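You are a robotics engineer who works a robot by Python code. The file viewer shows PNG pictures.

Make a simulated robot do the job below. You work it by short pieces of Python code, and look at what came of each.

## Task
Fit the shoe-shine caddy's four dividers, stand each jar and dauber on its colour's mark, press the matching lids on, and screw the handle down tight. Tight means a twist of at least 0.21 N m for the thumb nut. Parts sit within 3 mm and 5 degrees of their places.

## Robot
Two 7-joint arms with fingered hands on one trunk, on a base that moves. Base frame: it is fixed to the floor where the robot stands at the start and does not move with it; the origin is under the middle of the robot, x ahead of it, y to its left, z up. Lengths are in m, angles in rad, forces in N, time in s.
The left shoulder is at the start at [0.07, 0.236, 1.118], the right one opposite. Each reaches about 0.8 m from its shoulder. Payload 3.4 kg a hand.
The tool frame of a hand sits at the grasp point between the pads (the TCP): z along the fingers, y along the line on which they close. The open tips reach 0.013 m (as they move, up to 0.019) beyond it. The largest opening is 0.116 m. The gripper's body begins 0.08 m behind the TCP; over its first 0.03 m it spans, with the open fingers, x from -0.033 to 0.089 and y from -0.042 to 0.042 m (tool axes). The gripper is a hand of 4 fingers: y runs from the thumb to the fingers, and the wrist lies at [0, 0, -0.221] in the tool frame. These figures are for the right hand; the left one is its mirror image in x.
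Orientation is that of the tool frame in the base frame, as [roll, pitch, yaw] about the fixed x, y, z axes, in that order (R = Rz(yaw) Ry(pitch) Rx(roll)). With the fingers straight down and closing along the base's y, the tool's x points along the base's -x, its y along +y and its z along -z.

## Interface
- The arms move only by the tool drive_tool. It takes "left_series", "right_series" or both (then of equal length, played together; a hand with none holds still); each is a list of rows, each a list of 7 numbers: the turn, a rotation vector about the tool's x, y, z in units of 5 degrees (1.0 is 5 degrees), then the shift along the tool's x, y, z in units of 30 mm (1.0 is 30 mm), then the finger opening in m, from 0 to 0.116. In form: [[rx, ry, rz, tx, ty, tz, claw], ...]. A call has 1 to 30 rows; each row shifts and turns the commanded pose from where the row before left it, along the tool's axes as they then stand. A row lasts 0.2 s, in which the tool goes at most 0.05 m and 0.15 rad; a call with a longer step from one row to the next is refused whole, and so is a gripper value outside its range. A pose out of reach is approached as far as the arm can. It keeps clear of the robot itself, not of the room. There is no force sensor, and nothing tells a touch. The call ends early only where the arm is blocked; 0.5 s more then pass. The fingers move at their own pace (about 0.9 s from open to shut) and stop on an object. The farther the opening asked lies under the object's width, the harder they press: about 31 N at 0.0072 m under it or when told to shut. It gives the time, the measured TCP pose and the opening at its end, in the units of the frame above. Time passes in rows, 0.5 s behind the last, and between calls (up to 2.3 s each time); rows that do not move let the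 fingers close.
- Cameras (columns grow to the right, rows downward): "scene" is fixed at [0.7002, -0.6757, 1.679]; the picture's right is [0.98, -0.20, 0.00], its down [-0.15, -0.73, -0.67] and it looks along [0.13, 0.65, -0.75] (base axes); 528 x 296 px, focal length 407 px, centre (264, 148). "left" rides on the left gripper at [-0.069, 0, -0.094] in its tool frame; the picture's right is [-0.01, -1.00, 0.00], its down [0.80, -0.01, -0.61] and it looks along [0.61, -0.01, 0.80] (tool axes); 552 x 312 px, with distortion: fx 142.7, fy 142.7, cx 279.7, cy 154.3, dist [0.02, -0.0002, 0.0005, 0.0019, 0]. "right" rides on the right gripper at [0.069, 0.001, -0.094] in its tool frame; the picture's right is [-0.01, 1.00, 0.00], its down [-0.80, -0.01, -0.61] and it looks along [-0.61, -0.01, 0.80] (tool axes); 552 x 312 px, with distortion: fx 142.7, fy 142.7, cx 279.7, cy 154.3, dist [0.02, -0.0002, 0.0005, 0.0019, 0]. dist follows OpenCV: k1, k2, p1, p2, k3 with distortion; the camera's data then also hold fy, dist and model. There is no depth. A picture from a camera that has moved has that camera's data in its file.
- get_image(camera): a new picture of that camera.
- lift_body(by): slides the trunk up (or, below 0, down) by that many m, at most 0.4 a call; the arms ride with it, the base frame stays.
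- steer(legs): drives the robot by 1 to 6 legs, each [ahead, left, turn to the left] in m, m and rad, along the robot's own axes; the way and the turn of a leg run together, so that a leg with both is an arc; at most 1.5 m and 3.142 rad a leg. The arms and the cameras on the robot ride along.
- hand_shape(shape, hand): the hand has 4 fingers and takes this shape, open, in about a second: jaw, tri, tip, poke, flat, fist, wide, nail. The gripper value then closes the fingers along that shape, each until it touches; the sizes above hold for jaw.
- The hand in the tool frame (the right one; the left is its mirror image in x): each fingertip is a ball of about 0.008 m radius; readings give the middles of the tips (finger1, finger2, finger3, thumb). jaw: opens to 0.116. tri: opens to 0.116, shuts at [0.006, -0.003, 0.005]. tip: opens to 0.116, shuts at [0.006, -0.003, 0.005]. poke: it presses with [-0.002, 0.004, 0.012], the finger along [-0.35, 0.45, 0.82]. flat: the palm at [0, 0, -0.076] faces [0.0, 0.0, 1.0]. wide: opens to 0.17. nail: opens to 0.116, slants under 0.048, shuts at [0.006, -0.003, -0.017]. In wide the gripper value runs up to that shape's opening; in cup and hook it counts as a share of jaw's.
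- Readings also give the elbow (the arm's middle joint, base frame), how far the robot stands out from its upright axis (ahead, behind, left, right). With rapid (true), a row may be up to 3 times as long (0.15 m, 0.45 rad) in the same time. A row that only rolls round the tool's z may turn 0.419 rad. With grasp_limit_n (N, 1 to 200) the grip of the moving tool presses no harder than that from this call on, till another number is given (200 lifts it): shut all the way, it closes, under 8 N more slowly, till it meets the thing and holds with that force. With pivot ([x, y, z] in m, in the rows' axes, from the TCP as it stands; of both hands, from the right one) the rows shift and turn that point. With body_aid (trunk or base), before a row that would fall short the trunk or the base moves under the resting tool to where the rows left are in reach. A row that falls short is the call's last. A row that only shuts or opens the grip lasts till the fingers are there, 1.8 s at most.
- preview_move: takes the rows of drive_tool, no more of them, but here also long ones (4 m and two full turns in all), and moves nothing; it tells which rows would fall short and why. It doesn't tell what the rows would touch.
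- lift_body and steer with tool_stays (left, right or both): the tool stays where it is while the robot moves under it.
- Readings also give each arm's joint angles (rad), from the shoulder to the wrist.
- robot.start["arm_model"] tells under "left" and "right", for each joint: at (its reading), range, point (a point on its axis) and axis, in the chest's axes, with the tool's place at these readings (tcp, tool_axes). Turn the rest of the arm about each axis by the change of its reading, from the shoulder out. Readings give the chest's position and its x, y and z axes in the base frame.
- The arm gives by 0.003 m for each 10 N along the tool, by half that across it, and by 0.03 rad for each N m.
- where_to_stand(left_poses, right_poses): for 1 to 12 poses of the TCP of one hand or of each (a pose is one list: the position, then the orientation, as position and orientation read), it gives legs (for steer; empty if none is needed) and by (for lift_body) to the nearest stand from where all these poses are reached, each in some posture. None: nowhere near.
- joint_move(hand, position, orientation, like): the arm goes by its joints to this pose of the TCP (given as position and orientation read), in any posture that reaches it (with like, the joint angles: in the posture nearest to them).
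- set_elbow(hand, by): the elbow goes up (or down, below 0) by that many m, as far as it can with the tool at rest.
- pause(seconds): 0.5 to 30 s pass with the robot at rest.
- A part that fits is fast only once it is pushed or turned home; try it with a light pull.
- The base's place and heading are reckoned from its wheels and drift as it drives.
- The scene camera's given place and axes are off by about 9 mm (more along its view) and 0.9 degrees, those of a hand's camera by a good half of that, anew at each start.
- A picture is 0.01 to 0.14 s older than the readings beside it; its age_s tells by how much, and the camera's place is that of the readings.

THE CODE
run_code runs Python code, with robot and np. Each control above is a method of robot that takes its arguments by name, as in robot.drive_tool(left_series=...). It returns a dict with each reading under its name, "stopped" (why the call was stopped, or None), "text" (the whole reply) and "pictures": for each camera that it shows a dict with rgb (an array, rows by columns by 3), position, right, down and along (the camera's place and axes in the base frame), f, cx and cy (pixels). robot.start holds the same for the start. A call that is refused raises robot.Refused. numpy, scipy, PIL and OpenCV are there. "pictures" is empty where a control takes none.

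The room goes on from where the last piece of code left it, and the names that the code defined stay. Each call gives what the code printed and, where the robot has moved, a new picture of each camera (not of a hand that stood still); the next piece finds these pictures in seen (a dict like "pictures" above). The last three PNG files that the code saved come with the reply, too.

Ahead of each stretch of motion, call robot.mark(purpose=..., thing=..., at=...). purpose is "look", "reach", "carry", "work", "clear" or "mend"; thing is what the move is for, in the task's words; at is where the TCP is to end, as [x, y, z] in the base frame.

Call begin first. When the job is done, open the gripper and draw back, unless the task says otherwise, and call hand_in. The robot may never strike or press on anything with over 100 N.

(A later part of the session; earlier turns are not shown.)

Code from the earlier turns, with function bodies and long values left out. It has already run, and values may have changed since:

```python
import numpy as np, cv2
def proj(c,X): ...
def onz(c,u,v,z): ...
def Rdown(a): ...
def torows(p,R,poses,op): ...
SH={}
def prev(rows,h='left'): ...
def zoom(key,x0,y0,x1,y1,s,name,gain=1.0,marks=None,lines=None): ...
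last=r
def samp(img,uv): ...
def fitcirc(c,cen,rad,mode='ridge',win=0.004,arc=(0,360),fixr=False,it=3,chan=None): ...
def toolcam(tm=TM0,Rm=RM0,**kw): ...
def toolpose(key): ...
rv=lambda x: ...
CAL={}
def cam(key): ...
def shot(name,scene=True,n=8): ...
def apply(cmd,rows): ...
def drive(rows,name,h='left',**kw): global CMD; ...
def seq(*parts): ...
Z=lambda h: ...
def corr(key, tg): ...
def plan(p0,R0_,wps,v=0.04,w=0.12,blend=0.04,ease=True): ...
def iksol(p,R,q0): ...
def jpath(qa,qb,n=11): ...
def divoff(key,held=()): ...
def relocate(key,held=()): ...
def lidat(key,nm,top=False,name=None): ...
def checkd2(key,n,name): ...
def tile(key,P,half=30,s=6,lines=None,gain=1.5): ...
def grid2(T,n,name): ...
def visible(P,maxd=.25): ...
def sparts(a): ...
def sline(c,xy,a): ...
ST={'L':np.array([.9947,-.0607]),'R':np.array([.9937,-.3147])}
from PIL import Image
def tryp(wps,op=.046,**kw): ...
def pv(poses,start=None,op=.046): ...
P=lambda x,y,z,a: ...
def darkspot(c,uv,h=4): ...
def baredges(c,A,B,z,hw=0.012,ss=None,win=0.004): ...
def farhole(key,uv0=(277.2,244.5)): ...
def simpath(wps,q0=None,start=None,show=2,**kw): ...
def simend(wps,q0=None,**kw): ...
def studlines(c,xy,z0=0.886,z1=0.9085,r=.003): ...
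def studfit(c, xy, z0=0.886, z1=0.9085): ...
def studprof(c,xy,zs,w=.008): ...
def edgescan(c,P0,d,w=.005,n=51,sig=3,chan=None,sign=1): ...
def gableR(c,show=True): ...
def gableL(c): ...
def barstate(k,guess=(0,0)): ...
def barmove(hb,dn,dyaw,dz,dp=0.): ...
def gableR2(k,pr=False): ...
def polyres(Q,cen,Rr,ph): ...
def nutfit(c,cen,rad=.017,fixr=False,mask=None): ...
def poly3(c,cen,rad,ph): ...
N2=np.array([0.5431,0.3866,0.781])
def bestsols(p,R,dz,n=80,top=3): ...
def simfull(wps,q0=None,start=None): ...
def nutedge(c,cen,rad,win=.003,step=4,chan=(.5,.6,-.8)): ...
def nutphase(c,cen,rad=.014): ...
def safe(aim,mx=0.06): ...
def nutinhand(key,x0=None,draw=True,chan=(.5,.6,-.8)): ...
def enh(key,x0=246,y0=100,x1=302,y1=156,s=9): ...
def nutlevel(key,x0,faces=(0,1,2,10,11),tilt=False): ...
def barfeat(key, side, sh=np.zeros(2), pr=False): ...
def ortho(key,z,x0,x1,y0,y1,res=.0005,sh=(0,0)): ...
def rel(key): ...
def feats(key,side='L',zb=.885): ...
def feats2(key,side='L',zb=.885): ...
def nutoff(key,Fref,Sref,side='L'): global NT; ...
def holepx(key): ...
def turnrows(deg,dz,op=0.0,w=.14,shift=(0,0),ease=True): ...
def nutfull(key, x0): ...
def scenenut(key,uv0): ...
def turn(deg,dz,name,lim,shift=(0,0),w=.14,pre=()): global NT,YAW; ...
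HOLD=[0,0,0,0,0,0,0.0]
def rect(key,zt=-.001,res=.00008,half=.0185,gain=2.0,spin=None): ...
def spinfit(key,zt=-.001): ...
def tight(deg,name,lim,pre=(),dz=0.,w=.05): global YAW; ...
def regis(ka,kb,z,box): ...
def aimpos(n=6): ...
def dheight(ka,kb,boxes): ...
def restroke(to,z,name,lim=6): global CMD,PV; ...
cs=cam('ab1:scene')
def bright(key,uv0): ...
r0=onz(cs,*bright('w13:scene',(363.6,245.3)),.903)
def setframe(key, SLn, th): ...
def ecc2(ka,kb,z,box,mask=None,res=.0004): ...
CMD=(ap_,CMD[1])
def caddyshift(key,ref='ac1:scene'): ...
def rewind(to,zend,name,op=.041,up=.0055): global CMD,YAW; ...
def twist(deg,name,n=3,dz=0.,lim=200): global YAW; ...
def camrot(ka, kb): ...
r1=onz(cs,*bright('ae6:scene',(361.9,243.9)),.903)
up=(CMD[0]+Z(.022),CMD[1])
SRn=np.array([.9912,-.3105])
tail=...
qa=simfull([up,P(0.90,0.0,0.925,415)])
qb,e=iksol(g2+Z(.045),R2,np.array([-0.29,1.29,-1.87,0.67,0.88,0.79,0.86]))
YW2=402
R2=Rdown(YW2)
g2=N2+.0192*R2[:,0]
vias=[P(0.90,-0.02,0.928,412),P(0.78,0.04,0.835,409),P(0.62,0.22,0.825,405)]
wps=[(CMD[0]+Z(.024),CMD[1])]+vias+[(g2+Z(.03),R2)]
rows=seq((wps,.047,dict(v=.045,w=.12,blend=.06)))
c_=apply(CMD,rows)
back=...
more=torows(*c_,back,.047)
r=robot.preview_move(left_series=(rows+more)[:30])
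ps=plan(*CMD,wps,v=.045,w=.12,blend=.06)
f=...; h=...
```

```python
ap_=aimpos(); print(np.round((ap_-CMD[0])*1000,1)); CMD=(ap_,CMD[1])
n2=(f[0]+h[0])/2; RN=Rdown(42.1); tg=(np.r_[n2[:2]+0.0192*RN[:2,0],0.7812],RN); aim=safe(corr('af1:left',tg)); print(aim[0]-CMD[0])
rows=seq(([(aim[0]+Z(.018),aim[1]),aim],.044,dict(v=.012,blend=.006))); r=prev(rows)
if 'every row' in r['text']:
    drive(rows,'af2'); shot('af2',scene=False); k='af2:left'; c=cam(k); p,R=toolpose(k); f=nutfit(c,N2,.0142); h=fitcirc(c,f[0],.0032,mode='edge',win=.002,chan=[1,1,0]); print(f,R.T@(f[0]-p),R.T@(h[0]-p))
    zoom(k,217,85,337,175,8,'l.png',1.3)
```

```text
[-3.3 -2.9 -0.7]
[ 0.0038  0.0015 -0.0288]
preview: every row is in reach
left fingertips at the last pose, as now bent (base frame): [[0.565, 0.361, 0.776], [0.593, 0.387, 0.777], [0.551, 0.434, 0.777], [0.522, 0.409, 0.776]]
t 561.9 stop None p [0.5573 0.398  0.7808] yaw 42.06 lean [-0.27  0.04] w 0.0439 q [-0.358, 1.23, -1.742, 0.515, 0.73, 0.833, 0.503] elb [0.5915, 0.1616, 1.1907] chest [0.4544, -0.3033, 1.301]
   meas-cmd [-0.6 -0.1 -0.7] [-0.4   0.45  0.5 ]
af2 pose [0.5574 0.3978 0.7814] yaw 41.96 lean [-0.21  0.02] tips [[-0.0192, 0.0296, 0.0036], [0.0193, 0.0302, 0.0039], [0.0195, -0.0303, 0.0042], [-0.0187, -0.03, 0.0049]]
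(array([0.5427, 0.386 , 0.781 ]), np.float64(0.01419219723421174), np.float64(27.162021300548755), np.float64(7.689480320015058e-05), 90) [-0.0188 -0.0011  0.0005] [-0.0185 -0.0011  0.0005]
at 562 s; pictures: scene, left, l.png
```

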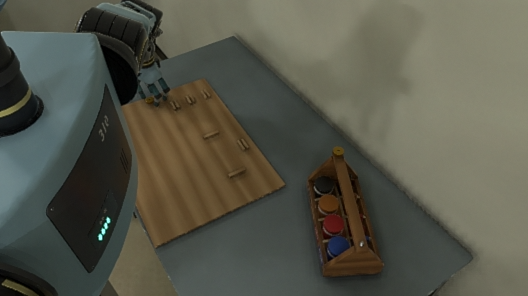

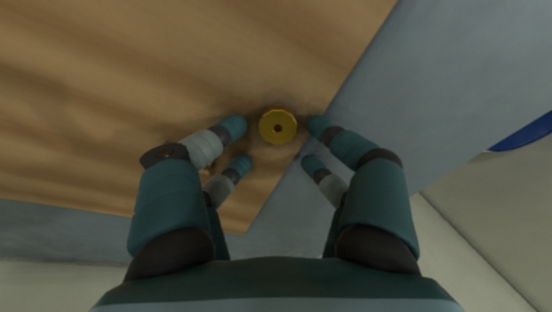

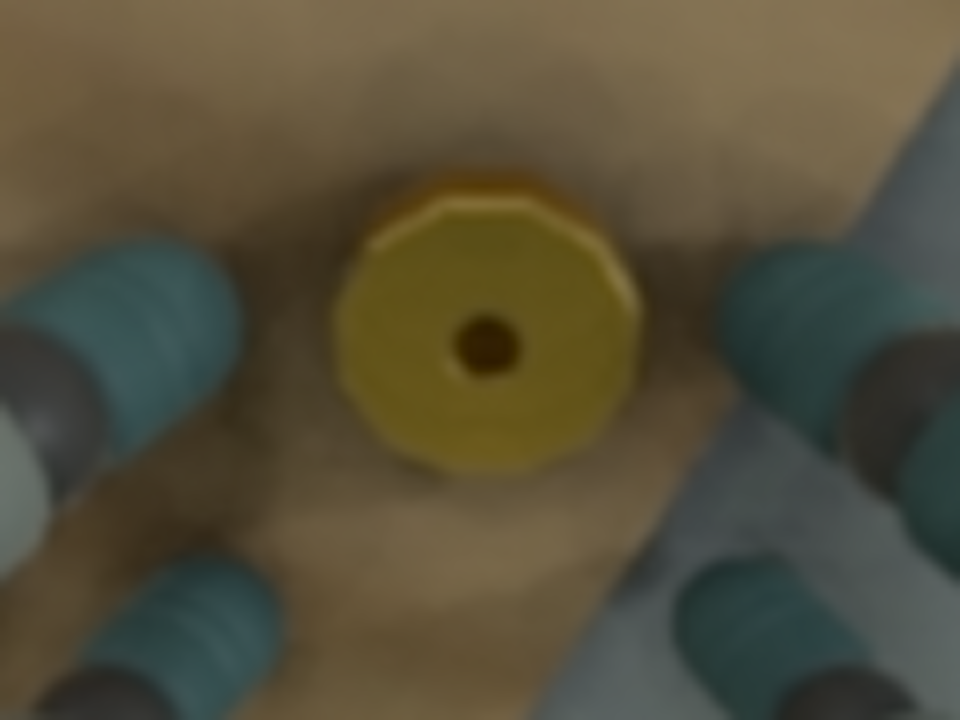

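```python
rows=torows(*CMD,[(CMD[0]+CMD[1]@np.array([.0006,-.0008,0]),CMD[1])],.034)+[HOLD]*6
drive(rows,'af3',grasp_limit_n=7); shot('af3',scene=False); NT=np.array([-.019,.0005,.0005]); print(holepx('af3:left'))
t_=np.array(last['left_fingertips']); gap=t_[0,1]-t_[3,1]; print('gap',gap)
robot.mark(purpose='carry',thing='thumb nut',at=[float(SRn[0]),float(SRn[1]),0.917])
rows=([HOLD]*3 if gap>.0415 else [])+seq(([(CMD[0]+Z(.035),CMD[1])],0.0,dict(v=.01)))
drive(rows,'af4'); shot('af4',scene=False); x=nutlevel('af4:left',NT); print(holepx('af4:left'))
Image.fromarray(np.hstack([enh(k_)[:504] for k_ in('af2:left','af3:left','af4:left')])).save('a.png')
```

```text
t 564.0 stop None p [0.5567 0.3982 0.7815] yaw 42.11 lean [-0.38  0.08] w 0.0207 q [-0.36, 1.222, -1.745, 0.499, 0.728, 0.838, 0.511] elb [0.5952, 0.1595, 1.1892] chest [0.4534, -0.3037, 1.3005]
   meas-cmd [-1.1 -0.9 -0. ] [-0.35  0.56  0.55]
af3 pose [0.5573 0.3985 0.782 ] yaw 42.06 lean [-0.35  0.1 ] tips [[-0.02, 0.022, 0.0041], [0.0191, 0.0186, 0.0041], [0.0191, -0.0072, 0.0048], [-0.0189, -0.0212, 0.0047]]
[-17.86   1.     1.8 ]
gap 0.0432
t 566.2 stop None p [0.5588 0.3984 0.8153] yaw 42.06 lean [-0.18  0.11] w 0.0181 q [-0.38, 1.415, -1.714, 0.775, 0.773, 0.791, 0.405] elb [0.6109, 0.173, 1.2356] chest [0.4538, -0.3027, 1.3007]
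   meas-cmd [ 1.  -0.7 -1.2] [-0.32  0.36  0.5 ]
af4 pose [0.5588 0.3988 0.8159] yaw 41.98 lean [-0.16  0.14] tips [[-0.0185, 0.0217, 0.0041], [0.0192, 0.0123, 0.0031], [0.0199, -0.0023, 0.0036], [-0.0187, -0.0194, 0.0042]]
af4:left nut [-18.    1.6   0.6] spin 2.3 res 0.06 35
[-17.41   1.74   1.8 ]
at 566 s; pictures: scene, left, a.png
```

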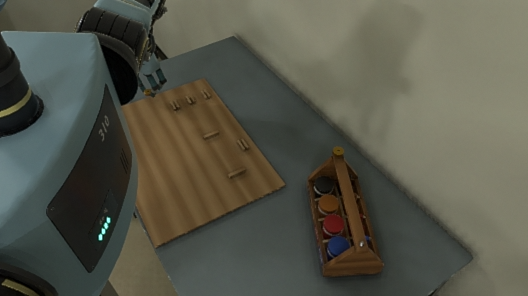

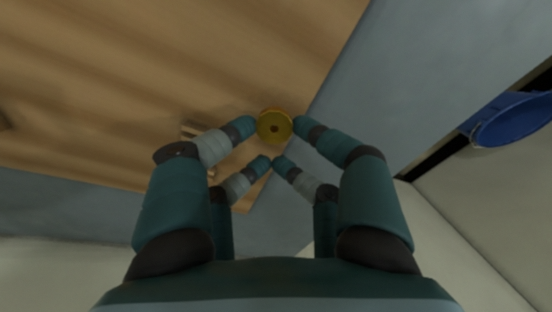

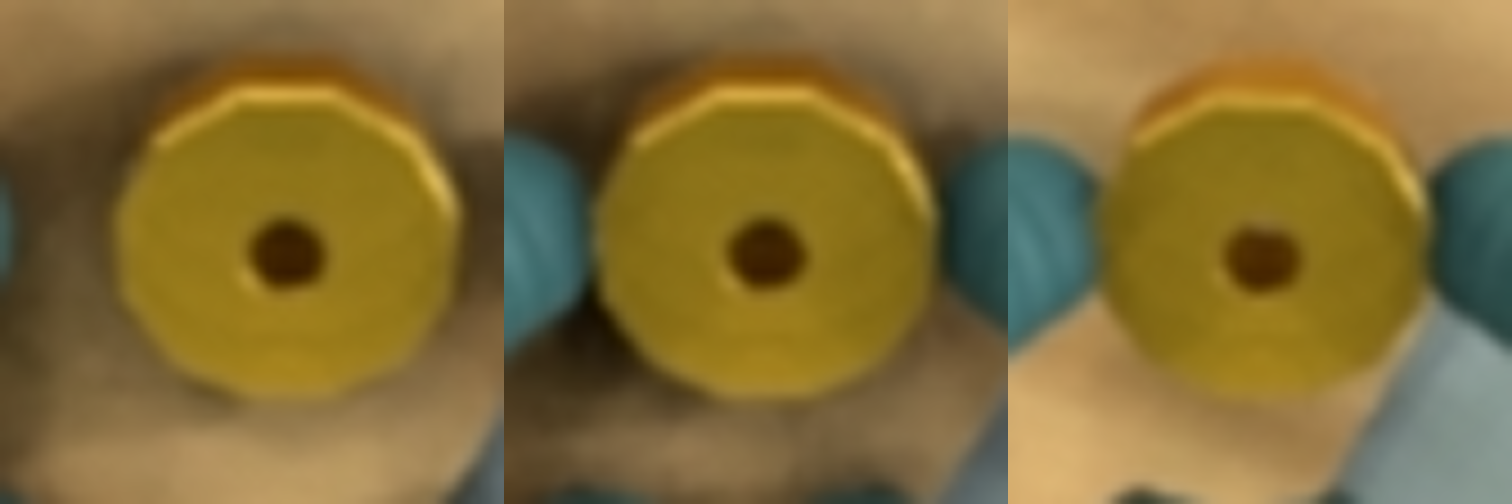

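```python
import inspect
shot('ag0'); x=nutlevel('ag0:left',[-.018,.0016,.0006]); NT=x[:3]
Rh=Rdown(540); hov=(np.r_[SRn,.9339]-Rh@NT+Rh@[.02,0,0],Rh); print(hov[0])
wps=[P(.62,.22,.83,432),P(.77,-.05,.86,480),P(.87,-.20,.93,515),hov]
rows=seq((wps,0.0,dict(v=.042,w=.13,blend=.1))); print(len(rows)); r=robot.preview_move(left_series=rows); print(r['text'][:400])
simfull(wps)
c=cam('ag0:scene'); pts=np.array([p for p,_ in plan(*CMD,wps,blend=.1)])
zoom('ag0:scene',0,0,528,296,2,'a.png',1.3,lines=[proj(c,pts),proj(c,np.c_[pts[:,:2],np.full(len(pts),.75)])])
```

```text
ag0 pose [0.5588 0.3988 0.8159] yaw 41.98 lean [-0.16  0.14] tips [[-0.0185, 0.0217, 0.0041], [0.0192, 0.0123, 0.0031], [0.0199, -0.0023, 0.0036], [-0.0187, -0.0194, 0.0042]]
ag0:left nut [-18.1   1.6   0.5] spin 2.5 res 0.06 35
[ 0.9531 -0.3121  0.9344]
24
every row is in reach
left fingertips at the last pose, as now bent (base frame): [[0.976, -0.288, 0.932], [0.938, -0.298, 0.933], [0.938, -0.313, 0.933], [0.976, -0.329, 0.932]]
    [0.62 0.22 0.83] 72 [-0.02  1.86 -1.66  1.82  1.17  0.11  0.31] e 0.0001 step 0.20
    [ 0.77 -0.05  0.86] 120 [ 1.09  1.52 -1.99  2.28  0.88 -0.96  1.76] e 0.0001 step 0.28
    [ 0.87 -0.2   0.93] 155 [ 1.27  0.99 -1.73  2.06  1.22 -1.29  2.51] e 0.0001 step 0.28
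    [ 0.95 -0.31  0.93] 180 [ 1.28  0.52 -1.63  1.5   1.33 -1.36  2.83] e 0.0001 step 0.28
at 566 s; pictures: scene, a.png
```

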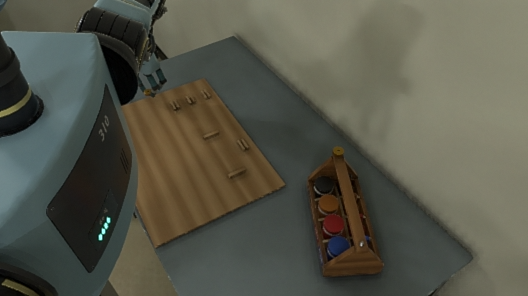

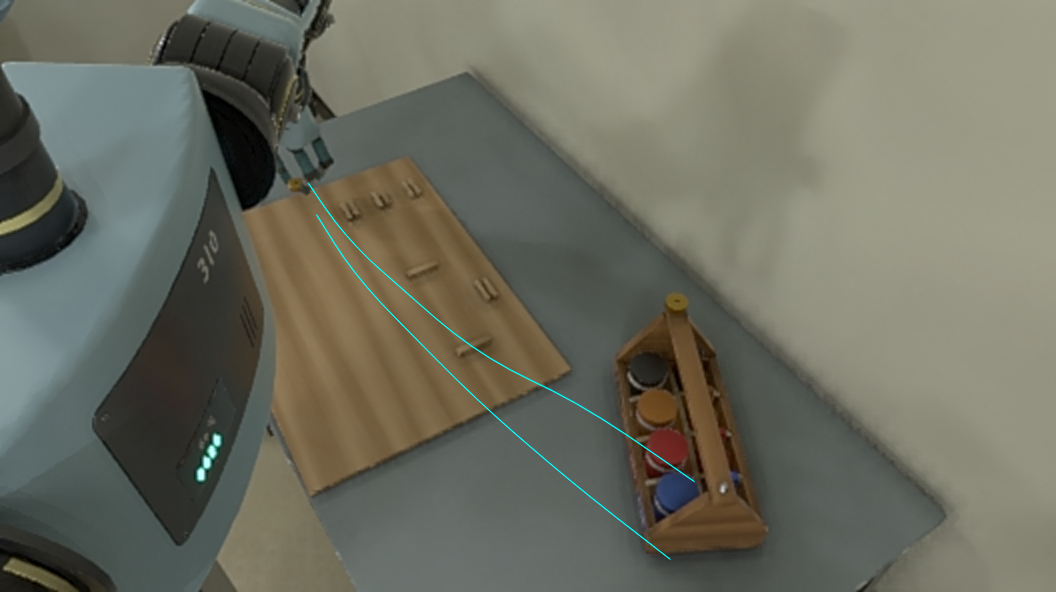

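```python
robot.mark(purpose='carry',thing='thumb nut',at=[float(a) for a in hov[0]])
drive(rows,'ag1',grasp_limit_n=7); YAW=540.; shot('ag1')
try: x=nutlevel('ag1:left',NT)
except Exception as e: print('nutlevel',e)
print(holepx('ag1:left'))
c=cam('ag1:left'); print(studfit(c,SRn,z0=.8986))
u,v=proj(c,np.r_[SRn,.9])[0].astype(int); zoom('ag1:left',u-60,v-70,u+60,v+50,7,'a.png',1.5,lines=studlines(c,SRn,z0=.8986))
```

```text
t 572.5 stop None p [ 0.9572 -0.3088  0.9373] yaw 180.15 lean [ 0.06 -0.26] w 0.0158 q [1.171, 0.55, -1.473, 1.534, 1.234, -1.44, 2.806] elb [0.8291, -0.0322, 1.2065] chest [0.4541, -0.3058, 1.3007]
   meas-cmd [4.1 3.3 2.9] [-0.26 -0.06  0.15]
ag1 pose [ 0.9572 -0.3086  0.9373] yaw 180.11 lean [ 0.05 -0.26] tips [[-0.0193, 0.021, 0.0046], [0.0192, 0.0123, 0.0031], [0.0199, -0.0023, 0.0036], [-0.0189, -0.0173, 0.0053]]
ag1:left nut [-15.6   1.3   2.5] spin 1.4 res 0.06 35
[-16.06   1.19   1.8 ]
(array([ 0.9916, -0.3096]), np.float64(0.0029582009295330168), np.float64(0.0001039709387820934), 57, 47)
at 572 s; pictures: scene, left, a.png
```

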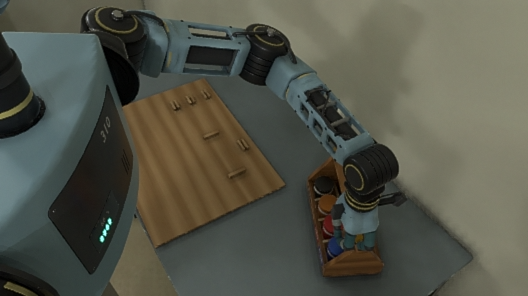

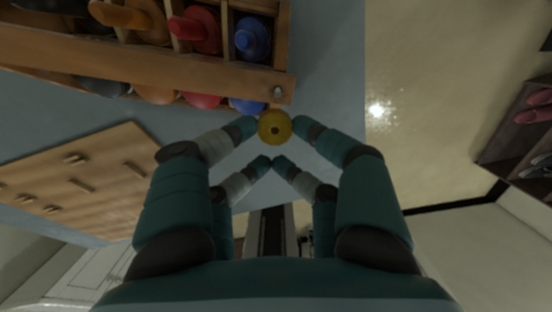

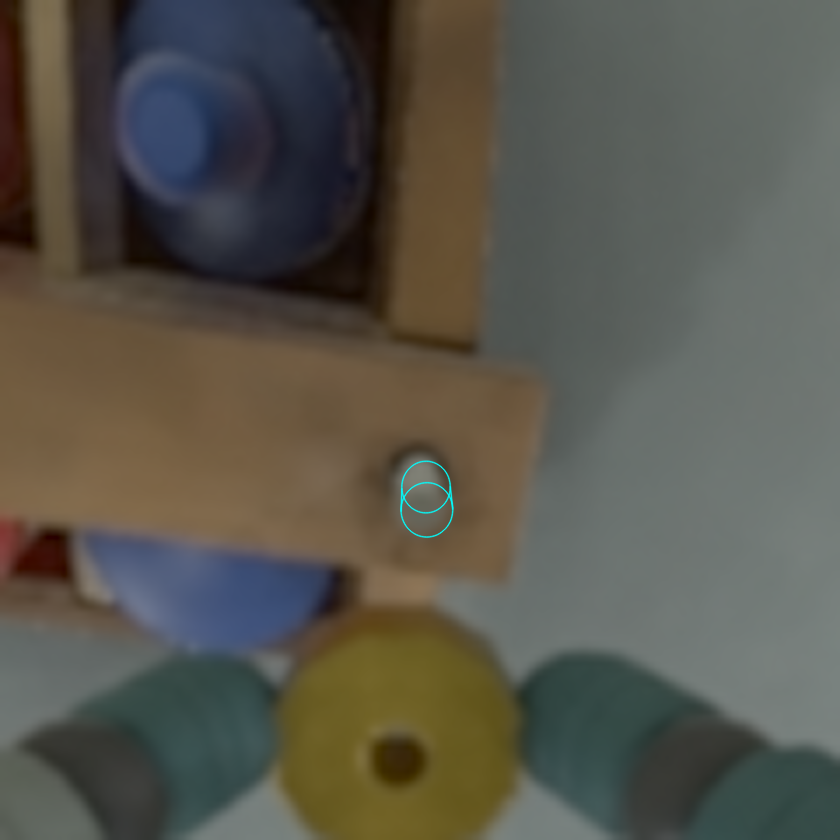

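```python
tc=toolcam(CAL['tm'],CAL['Rm'])
def nutlines(x,tilt=0.):
    Q=rv([0,np.radians(tilt),0])@rv([0,0,x[3]]); a=np.radians(np.arange(15,376,30)); ring=np.stack([np.cos(a),np.sin(a),0*a],1)*.0142
    b=np.radians(np.arange(0,361,15)); h=np.stack([np.cos(b),np.sin(b),0*b],1)*.003
    return [proj(tc,x[:3]+ring@Q.T),proj(tc,x[:3]+(ring+[0,0,.0144])@Q.T),proj(tc,x[:3]+h@Q.T)]
x0=nutlevel('ag0:left',[-.018,.0016,.0006]); x1=nutlevel('ag1:left',[-.0156,.0013,.0025])
A_=[zoom(k_,240,95,310,160,10,'a.png',1.7) for k_ in('ag0:left','ag1:left')]
B_=[zoom(k_,240,95,310,160,10,'a.png',1.7,lines=nutlines(x_)) for k_,x_ in(('ag0:left',x0),('ag1:left',x1))]
Image.fromarray(np.vstack([np.hstack(A_),np.hstack(B_)])).save('a.png')
print(aimpos()-CMD[0])
```

```text
ag0:left nut [-18.1   1.6   0.5] spin 2.5 res 0.06 35
ag1:left nut [-15.6   1.3   2.5] spin 1.4 res 0.06 35
[0.0043 0.0018 0.0023]
at 572 s; pictures: scene, a.png
```

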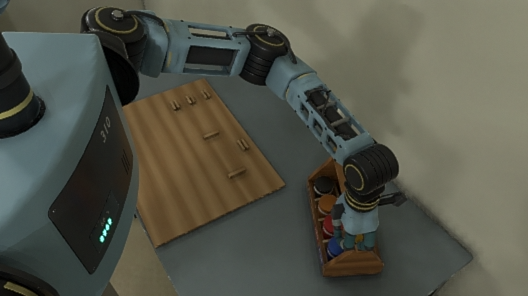

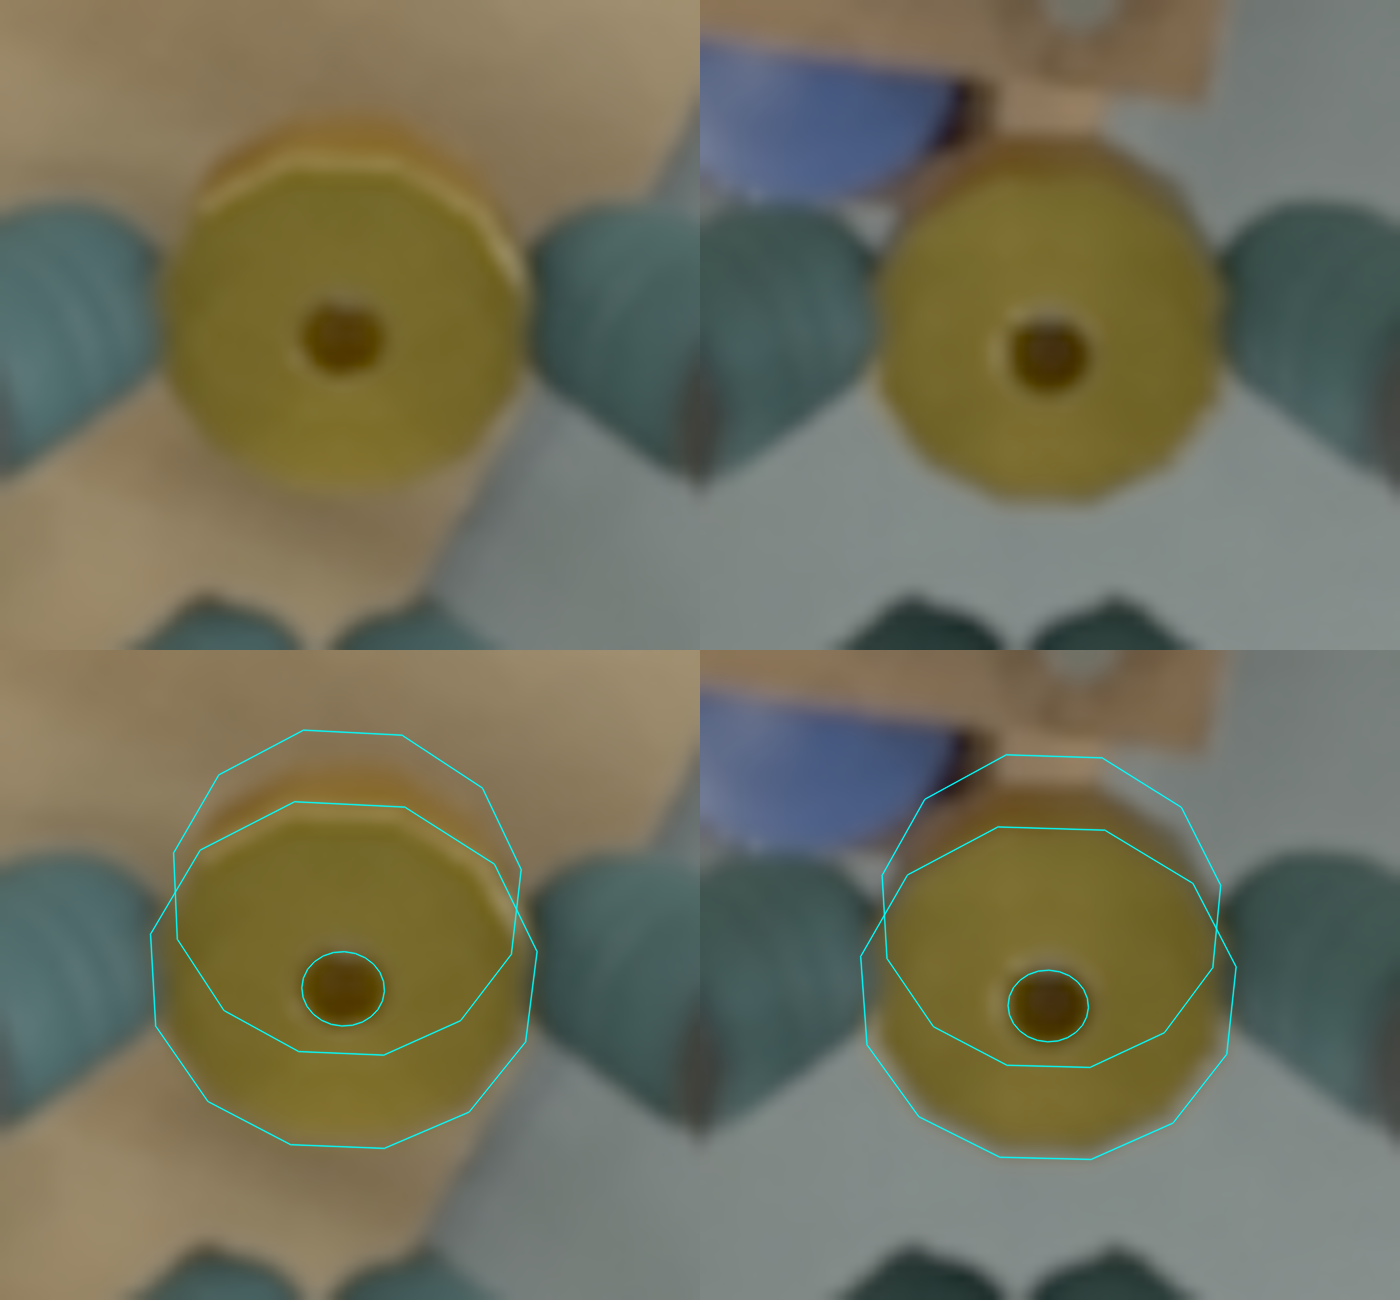

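```python
def prof(key,x,faces,tilt=0.,z=0.,tt=np.linspace(-.004,.004,81)):
    tc=toolcam(CAL['tm'],CAL['Rm'],rgb=SH[key]['rgb']); Q=rv([0,np.radians(tilt),0])@rv([0,0,x[3]]); ap=.0142*np.cos(np.pi/12); out=[]
    for i in faces:
        a=np.radians(30*i); n=np.array([np.cos(a),np.sin(a),0]); t=np.array([-n[1],n[0],0])
        out.append(np.mean([samp(tc['rgb'],proj(tc,x[:3]+((ap+tt)[:,None]*n+s*t+[0,0,z])@Q.T)).reshape(-1,3) for s in np.linspace(-.002,.002,5)],0))
    return tt,out
W_=Image.new('RGB',(1500,900),'white'); from PIL import ImageDraw; d_=ImageDraw.Draw(W_)
fs=[10,11,0,1,2,4,5,6,7,8]
for r_,(k_,x_) in enumerate((('ag0:left',x0),('ag1:left',x1))):
    tt,o=prof(k_,x_,fs,tt=np.linspace(-.004,.006,101))
    for j,V in enumerate(o):
        ox,oy=(j%5)*300,(j//5)*450+r_*220
        d_.rectangle([ox,oy,ox+298,oy+215],outline='gray'); d_.text((ox+3,oy+3),f'{k_} f{fs[j]}',fill='black')
        for m in range(-4,7): d_.line([ox+(m+4)*29.8,oy+205,ox+(m+4)*29.8,oy+(0 if m==0 else 215)],fill='lightgray')
        for ch,col in enumerate(('red','green','blue')): d_.line([(ox+i*2.98,oy+215-V[i,ch]*1.4) for i in range(101)],fill=col)
W_.save('a.png')
```

```text
at 572 s; pictures: a.png
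```

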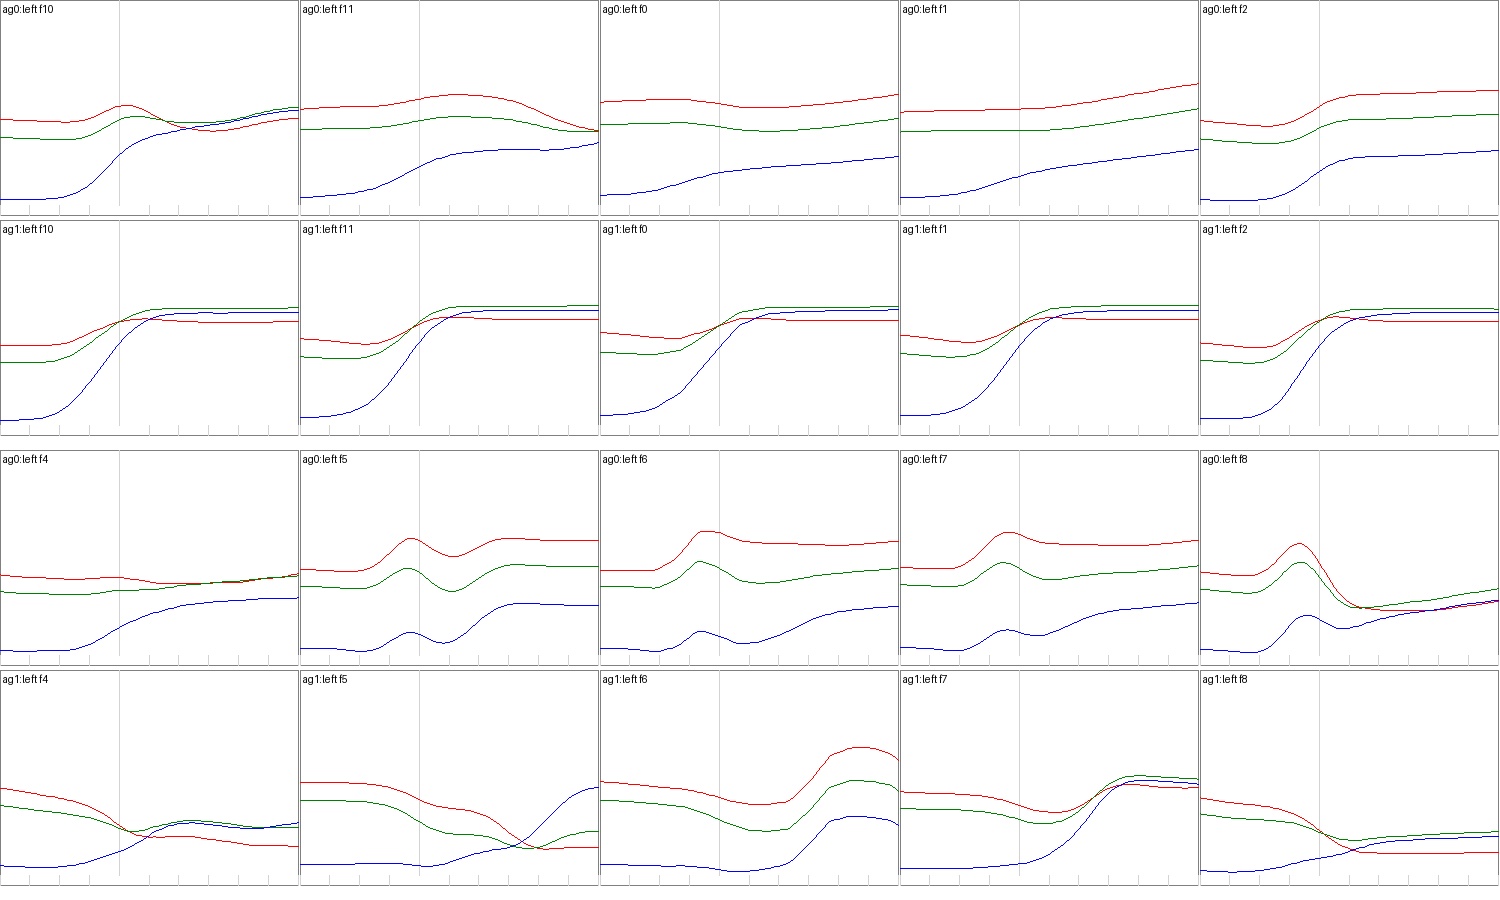

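```python
CMD=(aimpos(),CMD[1]); NT=x1[:3].copy(); SRn=studfit(cam('ag1:left'),SRn,z0=.8986)[0]
Rh=Rdown(540); tg=(np.r_[SRn,.9105+.0144]-Rh@NT,Rh); aim=safe(corr('ag1:left',tg)); print(tg[0],aim[0])
mid=(np.r_[aim[0][:2]*.85+CMD[0][:2]*.15,CMD[0][2]-.003],aim[1])
rows=seq(([mid,aim],0.0,dict(v=.007,blend=.006))); print(len(rows))
robot.mark(purpose='carry',thing='thumb nut',at=[float(a) for a in tg[0]])
drive(rows,'ag2',grasp_limit_n=7); p,R=shot('ag2')
try: x=nutlevel('ag2:left',NT)
except Exception as e: print('nutlevel',e)
print(holepx('ag1:left'),holepx('ag2:left'))
box=(.94,1.06,-.35,-.21)
Image.fromarray(np.hstack([np.clip(ortho(k_,.8986,*box,.0002)*1.6,0,255).astype(np.uint8) for k_ in('ag1:left','ag2:left')])).save('a.png')
```

```text
[ 0.976  -0.3109  0.9274] [ 0.9762 -0.3126  0.9269]
5
t 573.7 stop None p [ 0.976 -0.312  0.927] yaw 180.15 lean [-0.06 -0.26] w 0.0158 q [1.166, 0.503, -1.468, 1.415, 1.236, -1.419, 2.738] elb [0.8306, -0.0487, 1.2036] chest [0.4543, -0.306, 1.3007]
   meas-cmd [-0.2  0.6  0.1] [-0.53  0.01  0.26]
ag2 pose [ 0.9762 -0.3111  0.9275] yaw 180.07 lean [-0.1  -0.28] tips [[-0.0193, 0.021, 0.0046], [0.0192, 0.0123, 0.0031], [0.0199, -0.0023, 0.0036], [-0.0189, -0.0173, 0.0053]]
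ag2:left nut [-15.6   1.3   2.5] spin 1.0 res 0.07 35
[-16.06   1.19   1.8 ] [-16.05   1.2    1.8 ]
at 574 s; pictures: scene, left, a.png
```

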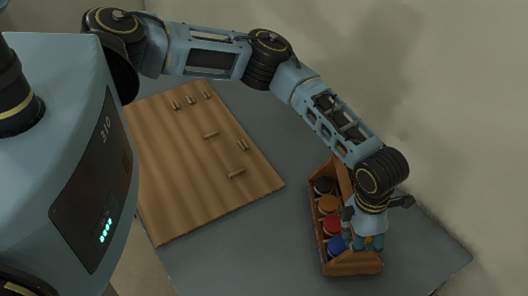

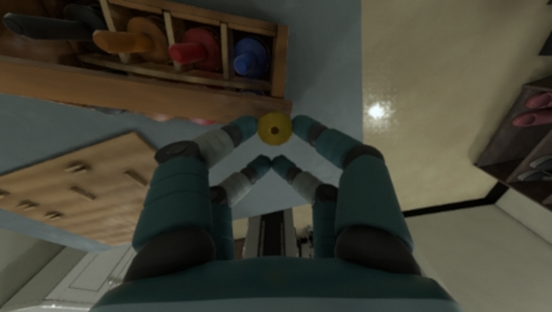

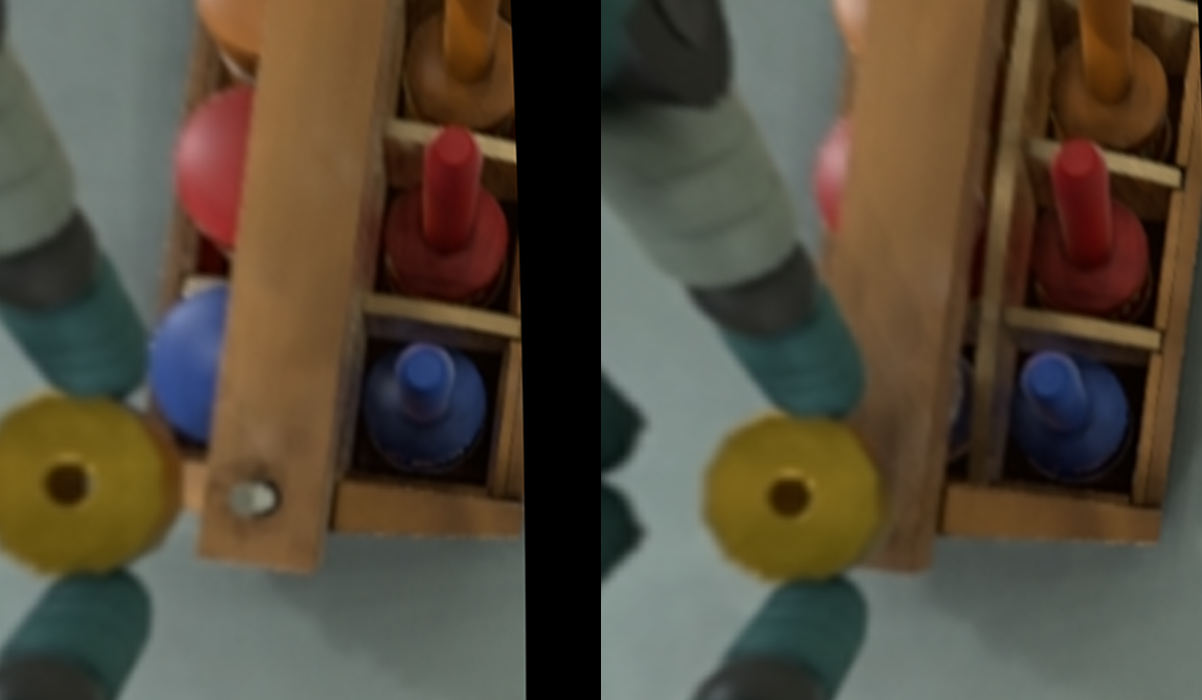

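```python
th=np.radians(-6.9); ub=np.array([np.cos(th),np.sin(th),0]); vb=np.array([-np.sin(th),np.cos(th),0])
def barf(key):
    c=cam(key); S=np.r_[SRn,0]
    e=[edgescan(c,S+ub*dx-vb*.0145+Z(.8986),-vb,w=.003,n=31,sig=3,chan=[-1,0,1.])[0] for dx in(.006,.008,.010)]
    n_=[edgescan(c,S-ub*.012+vb*dy+Z(.8986),-ub,w=.003,n=31,sig=3)[0] for dy in(.058,.062,.066,.07,.074)]
    f=[edgescan(c,S+ub*.012+vb*dy+Z(.8836),ub,w=.004,n=41,sig=3,chan=[-1,-1,0])[0] for dy in(.012,.016,.02,.024,.028)]
    g_=[edgescan(c,S+ub*dx+vb*.007+Z(.886-(dx-.013)*1.5),vb,w=.004,n=41,sig=3,chan=[-1,-1,0])[0] for dx in(.025,.03,.035,.04,.045)]
    print(key,'end',np.round(np.array(e)*1e3,2),'near',np.round(np.array(n_)*1e3,2),'far',np.round(np.array(f)*1e3,2),'gable',np.round(np.array(g_)*1e3,2))
barf('ag1:left'); barf('ag2:left')
p,R=toolpose('ag2:left'); nb=p+R@(x[:3]+[0,0,.0144]); print(nb,SRn-nb[:2])
for k_ in('ag1:left','ag2:left'):
    print(fitcirc(cam(k_),[1.018,-.288,.858],.005,'edge',win=.003))
print(regis('ag1:left','ag2:left',.858,(1.008,1.03,-.30,-.275)))
```

```text
ag1:left end [-0.73 -0.76 -0.8 ] near [-1.4  -1.23 -1.4  -1.35 -1.4 ] far [ 3.37  3.48 -1.27 -1.47 -1.49] gable [-1.09 -0.88 -0.66 -1.19  2.12]
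ag2:left end [-0.56 -0.61 -0.65] near [ 2.41 -1.56 -1.28 -1.51  1.56] far [-0.1  -0.09  1.07  1.58  1.38] gable [-1.74 -1.92 -1.54 -1.68  1.25]
[ 0.9918 -0.3099  0.9106] [-0.0002  0.0002]
(array([ 1.0156, -0.2913,  0.858 ]), np.float64(0.005784186416240083), 0.0005674224701836144, 47)
(array([ 1.0208, -0.2877,  0.858 ]), np.float64(0.006988933210051933), 0.0004616543121220146, 41)
(array([ 0.0061, -0.0064], dtype=float32), 0.786)
at 574 s; pictures: none, as the robot has not moved
```

```python
aim=(CMD[0]+[-.0002,.0002,-.0052],CMD[1]); rows=seq(([aim],0.0,dict(v=.0018,ease=False)))
robot.mark(purpose='carry',thing='thumb nut',at=[float(a) for a in aim[0]])
drive(rows,'ag3',grasp_limit_n=7); p,R=shot('ag3')
try: x=nutlevel('ag3:left',NT); print(p+R@x[:3])
except Exception as e: print('nutlevel',e)
print(holepx('ag3:left')); barf('ag3:left')
Image.fromarray(np.hstack([zoom(k_,240,90,310,160,9,'a.png',1.7) for k_ in('ag2:left','ag3:left')])).save('a.png')
```

```text
t 574.6 stop None p [ 0.9749 -0.3104  0.9217] yaw 180.09 lean [ 0.06 -0.26] w 0.0161 q [1.157, 0.503, -1.471, 1.412, 1.227, -1.408, 2.735] elb [0.8295, -0.0441, 1.2013] chest [0.4541, -0.3061, 1.3007]
   meas-cmd [-1.1  2.   0. ] [-0.53 -0.1   0.2 ]
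ag3 pose [ 0.9753 -0.3107  0.9222] yaw 180.07 lean [-0.04 -0.23] tips [[-0.0193, 0.021, 0.0046], [0.0192, 0.0123, 0.0031], [0.0199, -0.0023, 0.0036], [-0.0189, -0.0173, 0.0053]]
ag3:left nut [-16.1   1.2   1.3] spin 0.7 res 0.07 35
[ 0.9914 -0.3095  0.9209]
[-15.86   1.19   1.8 ]
ag3:left end [-0.53 -0.57 -0.49] near [ 2.44 -1.29 -1.18 -0.84  1.1 ] far [-0.56 -0.56  1.04  1.67  1.16] gable [-1.73 -1.89 -1.79 -1.13  1.31]
at 575 s; pictures: scene, left, a.png
```

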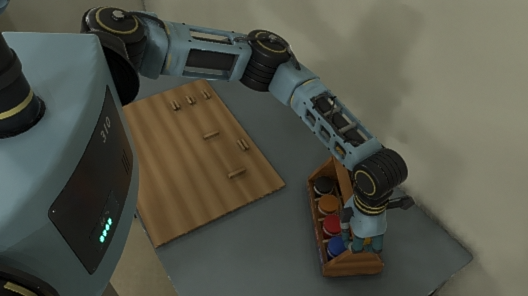

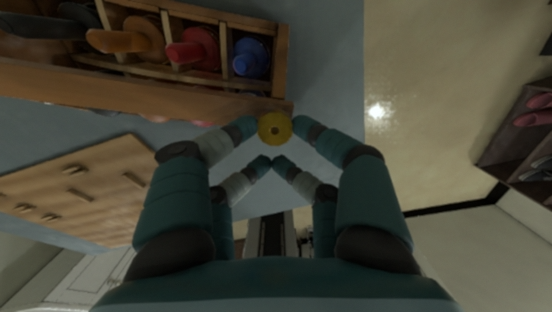

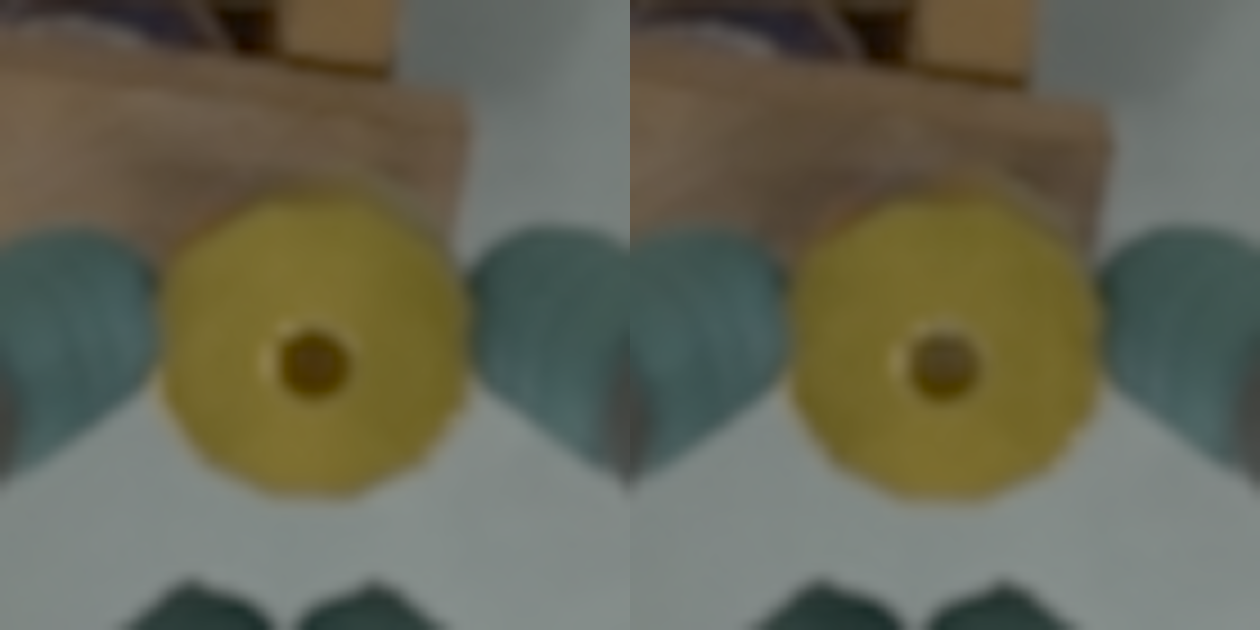

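```python
aim=(CMD[0]+[.0003,-.0001,-.0047],CMD[1]); rows=seq(([aim],0.0,dict(v=.0017,ease=False)))
robot.mark(purpose='carry',thing='thumb nut',at=[float(a) for a in aim[0]])
drive(rows,'ag4',grasp_limit_n=7); p,R=shot('ag4')
try: x=nutlevel('ag4:left',NT); print(p+R@x[:3])
except Exception as e: print('nutlevel',e)
print(holepx('ag4:left')); barf('ag4:left')
Image.fromarray(np.hstack([zoom(k_,240,90,310,160,9,'a.png',1.7) for k_ in('ag3:left','ag4:left')])).save('a.png')
```

```text
t 575.6 stop None p [ 0.9763 -0.3114  0.9159] yaw 180.09 lean [ 0.06 -0.26] w 0.0161 q [1.148, 0.496, -1.473, 1.4, 1.222, -1.398, 2.731] elb [0.8323, -0.0478, 1.1982] chest [0.4544, -0.3063, 1.3007]
   meas-cmd [ 0.   1.1 -1.1] [-0.53 -0.1   0.2 ]
ag4 pose [ 0.9764 -0.3109  0.9158] yaw 180.02 lean [ 0.   -0.28] tips [[-0.0192, 0.0199, 0.0051], [0.0192, 0.0123, 0.0031], [0.0199, -0.0023, 0.0036], [-0.0189, -0.0193, 0.0048]]
ag4:left nut [-14.7   0.7   1.9] spin -1.9 res 0.05 35
[ 0.9911 -0.3101  0.9139]
[-14.8    0.62   1.8 ]
ag4:left end [-1.91 -1.65 -1.06] near [ 0.98 -2.34 -2.18 -1.   -1.68] far [0.38 0.6  2.77 3.38 3.03] gable [-1.65 -1.64 -1.63 -1.57  1.39]
at 576 s; pictures: scene, left, a.png
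```

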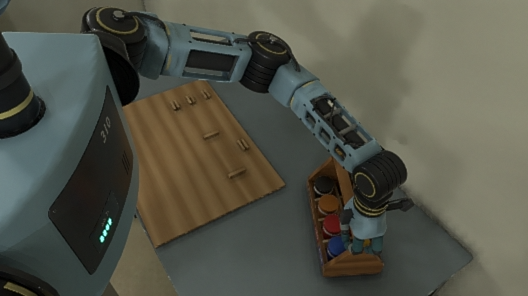

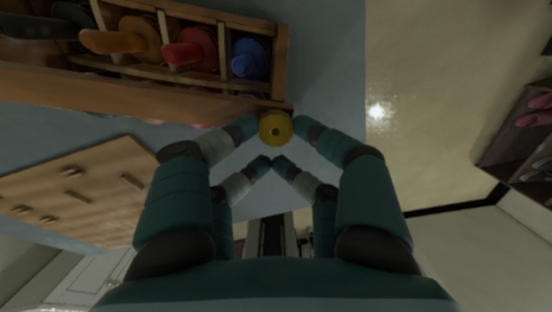

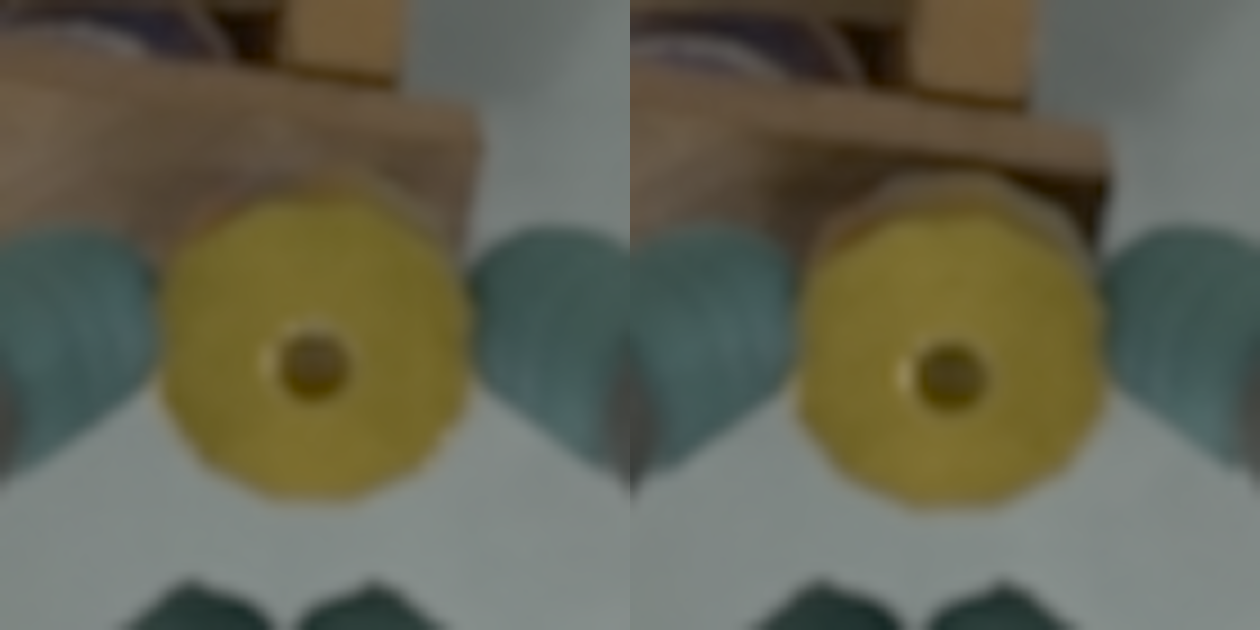

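```python
op=.041
aim=(CMD[0]+CMD[1]@[.0044,.0002,0]+Z(-.0005),CMD[1])
rows=[[0,0,0,0,0,0,op]]+seq(([aim],op,dict(v=.003,ease=False)))
robot.mark(purpose='reach',thing='thumb nut',at=[float(a) for a in aim[0]])
drive(rows,'ag5'); p,R=shot('ag5')
try: x=nutlevel('ag5:left',[-.019,.0005,.001]); print(p+R@x[:3])
except Exception as e: print('nutlevel',e)
print(holepx('ag5:left')); print(aimpos()-CMD[0])
Image.fromarray(np.hstack([zoom(k_,235,85,315,165,8,'a.png',1.7) for k_ in('ag4:left','ag5:left')])).save('a.png')
```

```text
t 577.6 stop None p [ 0.9726 -0.31    0.9164] yaw 180.15 lean [ 0.06 -0.26] w 0.0413 q [1.143, 0.508, -1.475, 1.426, 1.216, -1.4, 2.747] elb [0.829, -0.0422, 1.1994] chest [0.4541, -0.3059, 1.3007]
   meas-cmd [ 0.7  2.3 -0.1] [-0.53 -0.1   0.26]
ag5 pose [ 0.972  -0.3093  0.9162] yaw 180.09 lean [ 0.03 -0.24] tips [[-0.019, 0.029, 0.0037], [0.0179, 0.0282, 0.0038], [0.0192, -0.0276, 0.0042], [-0.0187, -0.0291, 0.0052]]
ag5:left nut [-19.5  -0.6   2. ] spin -2.3 res 0.07 35
[ 0.9915 -0.3099  0.9143]
[-15.7   -0.06   1.8 ]
[-0.0004  0.0006 -0.0004]
at 578 s; pictures: scene, left, a.png
```

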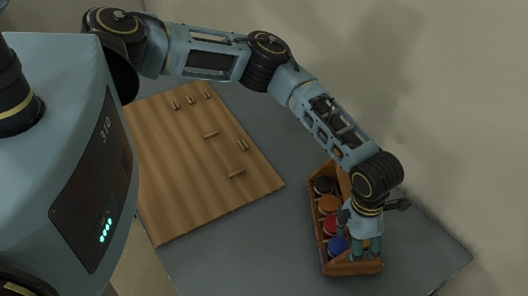

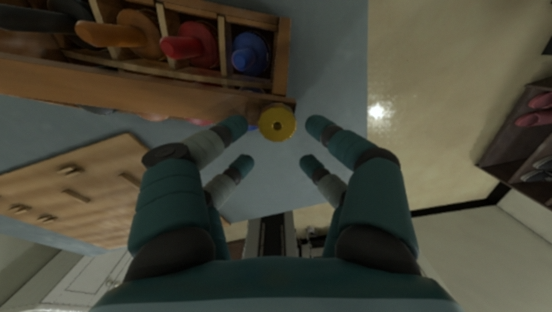

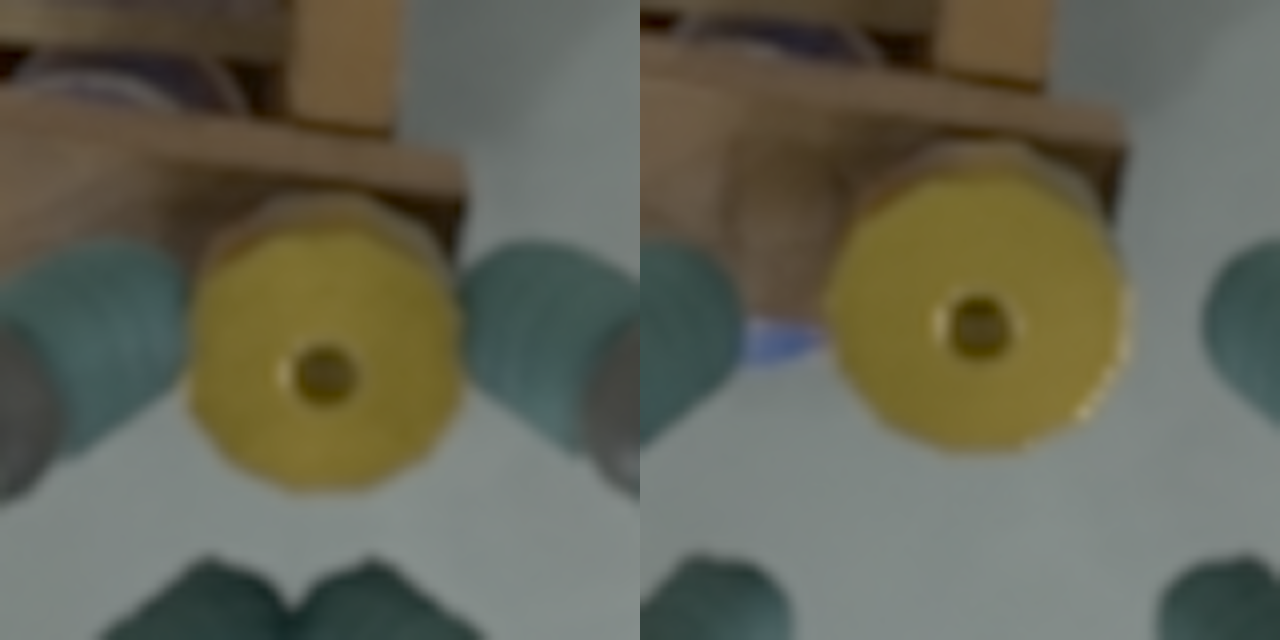

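```python
NT=np.array([-.019,.0005,.0005])
def caddyshift(key,ref='ag0:scene'):
    out=[]
    for (y0,y1,x0,x1) in((260,282,316,390),(176,250,304,326)):
        g_=lambda k_:np.asarray(SH[k_]['rgb'],np.float32)[y0:y1,x0:x1].mean(2)
        a,b=g_(ref),g_(key); W=np.eye(2,3,dtype=np.float32)
        try: cc,W=cv2.findTransformECC(a,b,W,cv2.MOTION_TRANSLATION,(3,80,1e-6),None,3); out.append([round(float(W[0,2]),2),round(float(W[1,2]),2),round(cc,2)])
        except Exception as e: out.append(None)
    return out
print(caddyshift('ag5:scene'))
CLOSE=[[0,0,0,0,0,0,.03]]+[HOLD]*5
PV=np.array([.9914,-.3122,0]); Rh=Rdown(540)
a0=(np.r_[(PV-Rh@[-.0192,.0004,0])[:2],CMD[0][2]-.0012],Rh); print(a0[0]-CMD[0])
pre=torows(*CMD,[a0],.03)+[HOLD]*5
C0=CMD; CMD=apply(CMD,pre); rows=pre+turnrows(-165,-.00045); CMD=C0; print(len(rows))
r=robot.preview_move(left_series=rows); assert 'every row' in r['text'],r['text']
robot.mark(purpose='work',thing='thumb nut',at=[float(a) for a in apply(CMD,rows)[0]])
drive(rows,'ah1',grasp_limit_n=6); YAW=375.; p,R=shot('ah1'); print('spin',spinfit('ah1:left'),'hole',holepx('ah1:left'),caddyshift('ah1:scene'))
Image.fromarray(np.hstack([zoom(k_,235,85,315,165,8,'a.png',1.7) for k_ in('ag5:left','ah1:left')])).save('a.png')
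```

```text
[[0.05, 0.05, 0.99], [-0.01, -0.01, 0.99]]
[ 0.0003 -0.0003 -0.0012]
29
t 584.1 stop None p [ 1.0093 -0.3044  0.9139] yaw 15.58 lean [-0.25  0.03] w 0.0145 q [1.267, 0.445, -1.62, 1.225, 1.37, -1.311, -0.239] elb [0.8395, -0.0633, 1.2216] chest [0.4556, -0.3071, 1.2986]
   meas-cmd [-0.5  2.4 -0.9] [0.03 0.25 0.58]
ah1 pose [ 1.0101 -0.3049  0.9142] yaw 15.58 lean [-0.17 -0.01] tips [[-0.0191, 0.0189, 0.0036], [0.0187, 0.0052, 0.005], [0.0195, -0.0055, 0.004], [-0.0195, -0.0178, 0.0043]]
spin [(2.5, 0.65), (2.5, 1.11)] hole [-18.87   0.38   1.8 ] [[0.03, 0.11, 0.97], [-0.05, 0.02, 0.99]]
at 584 s; pictures: scene, left, a.png
```

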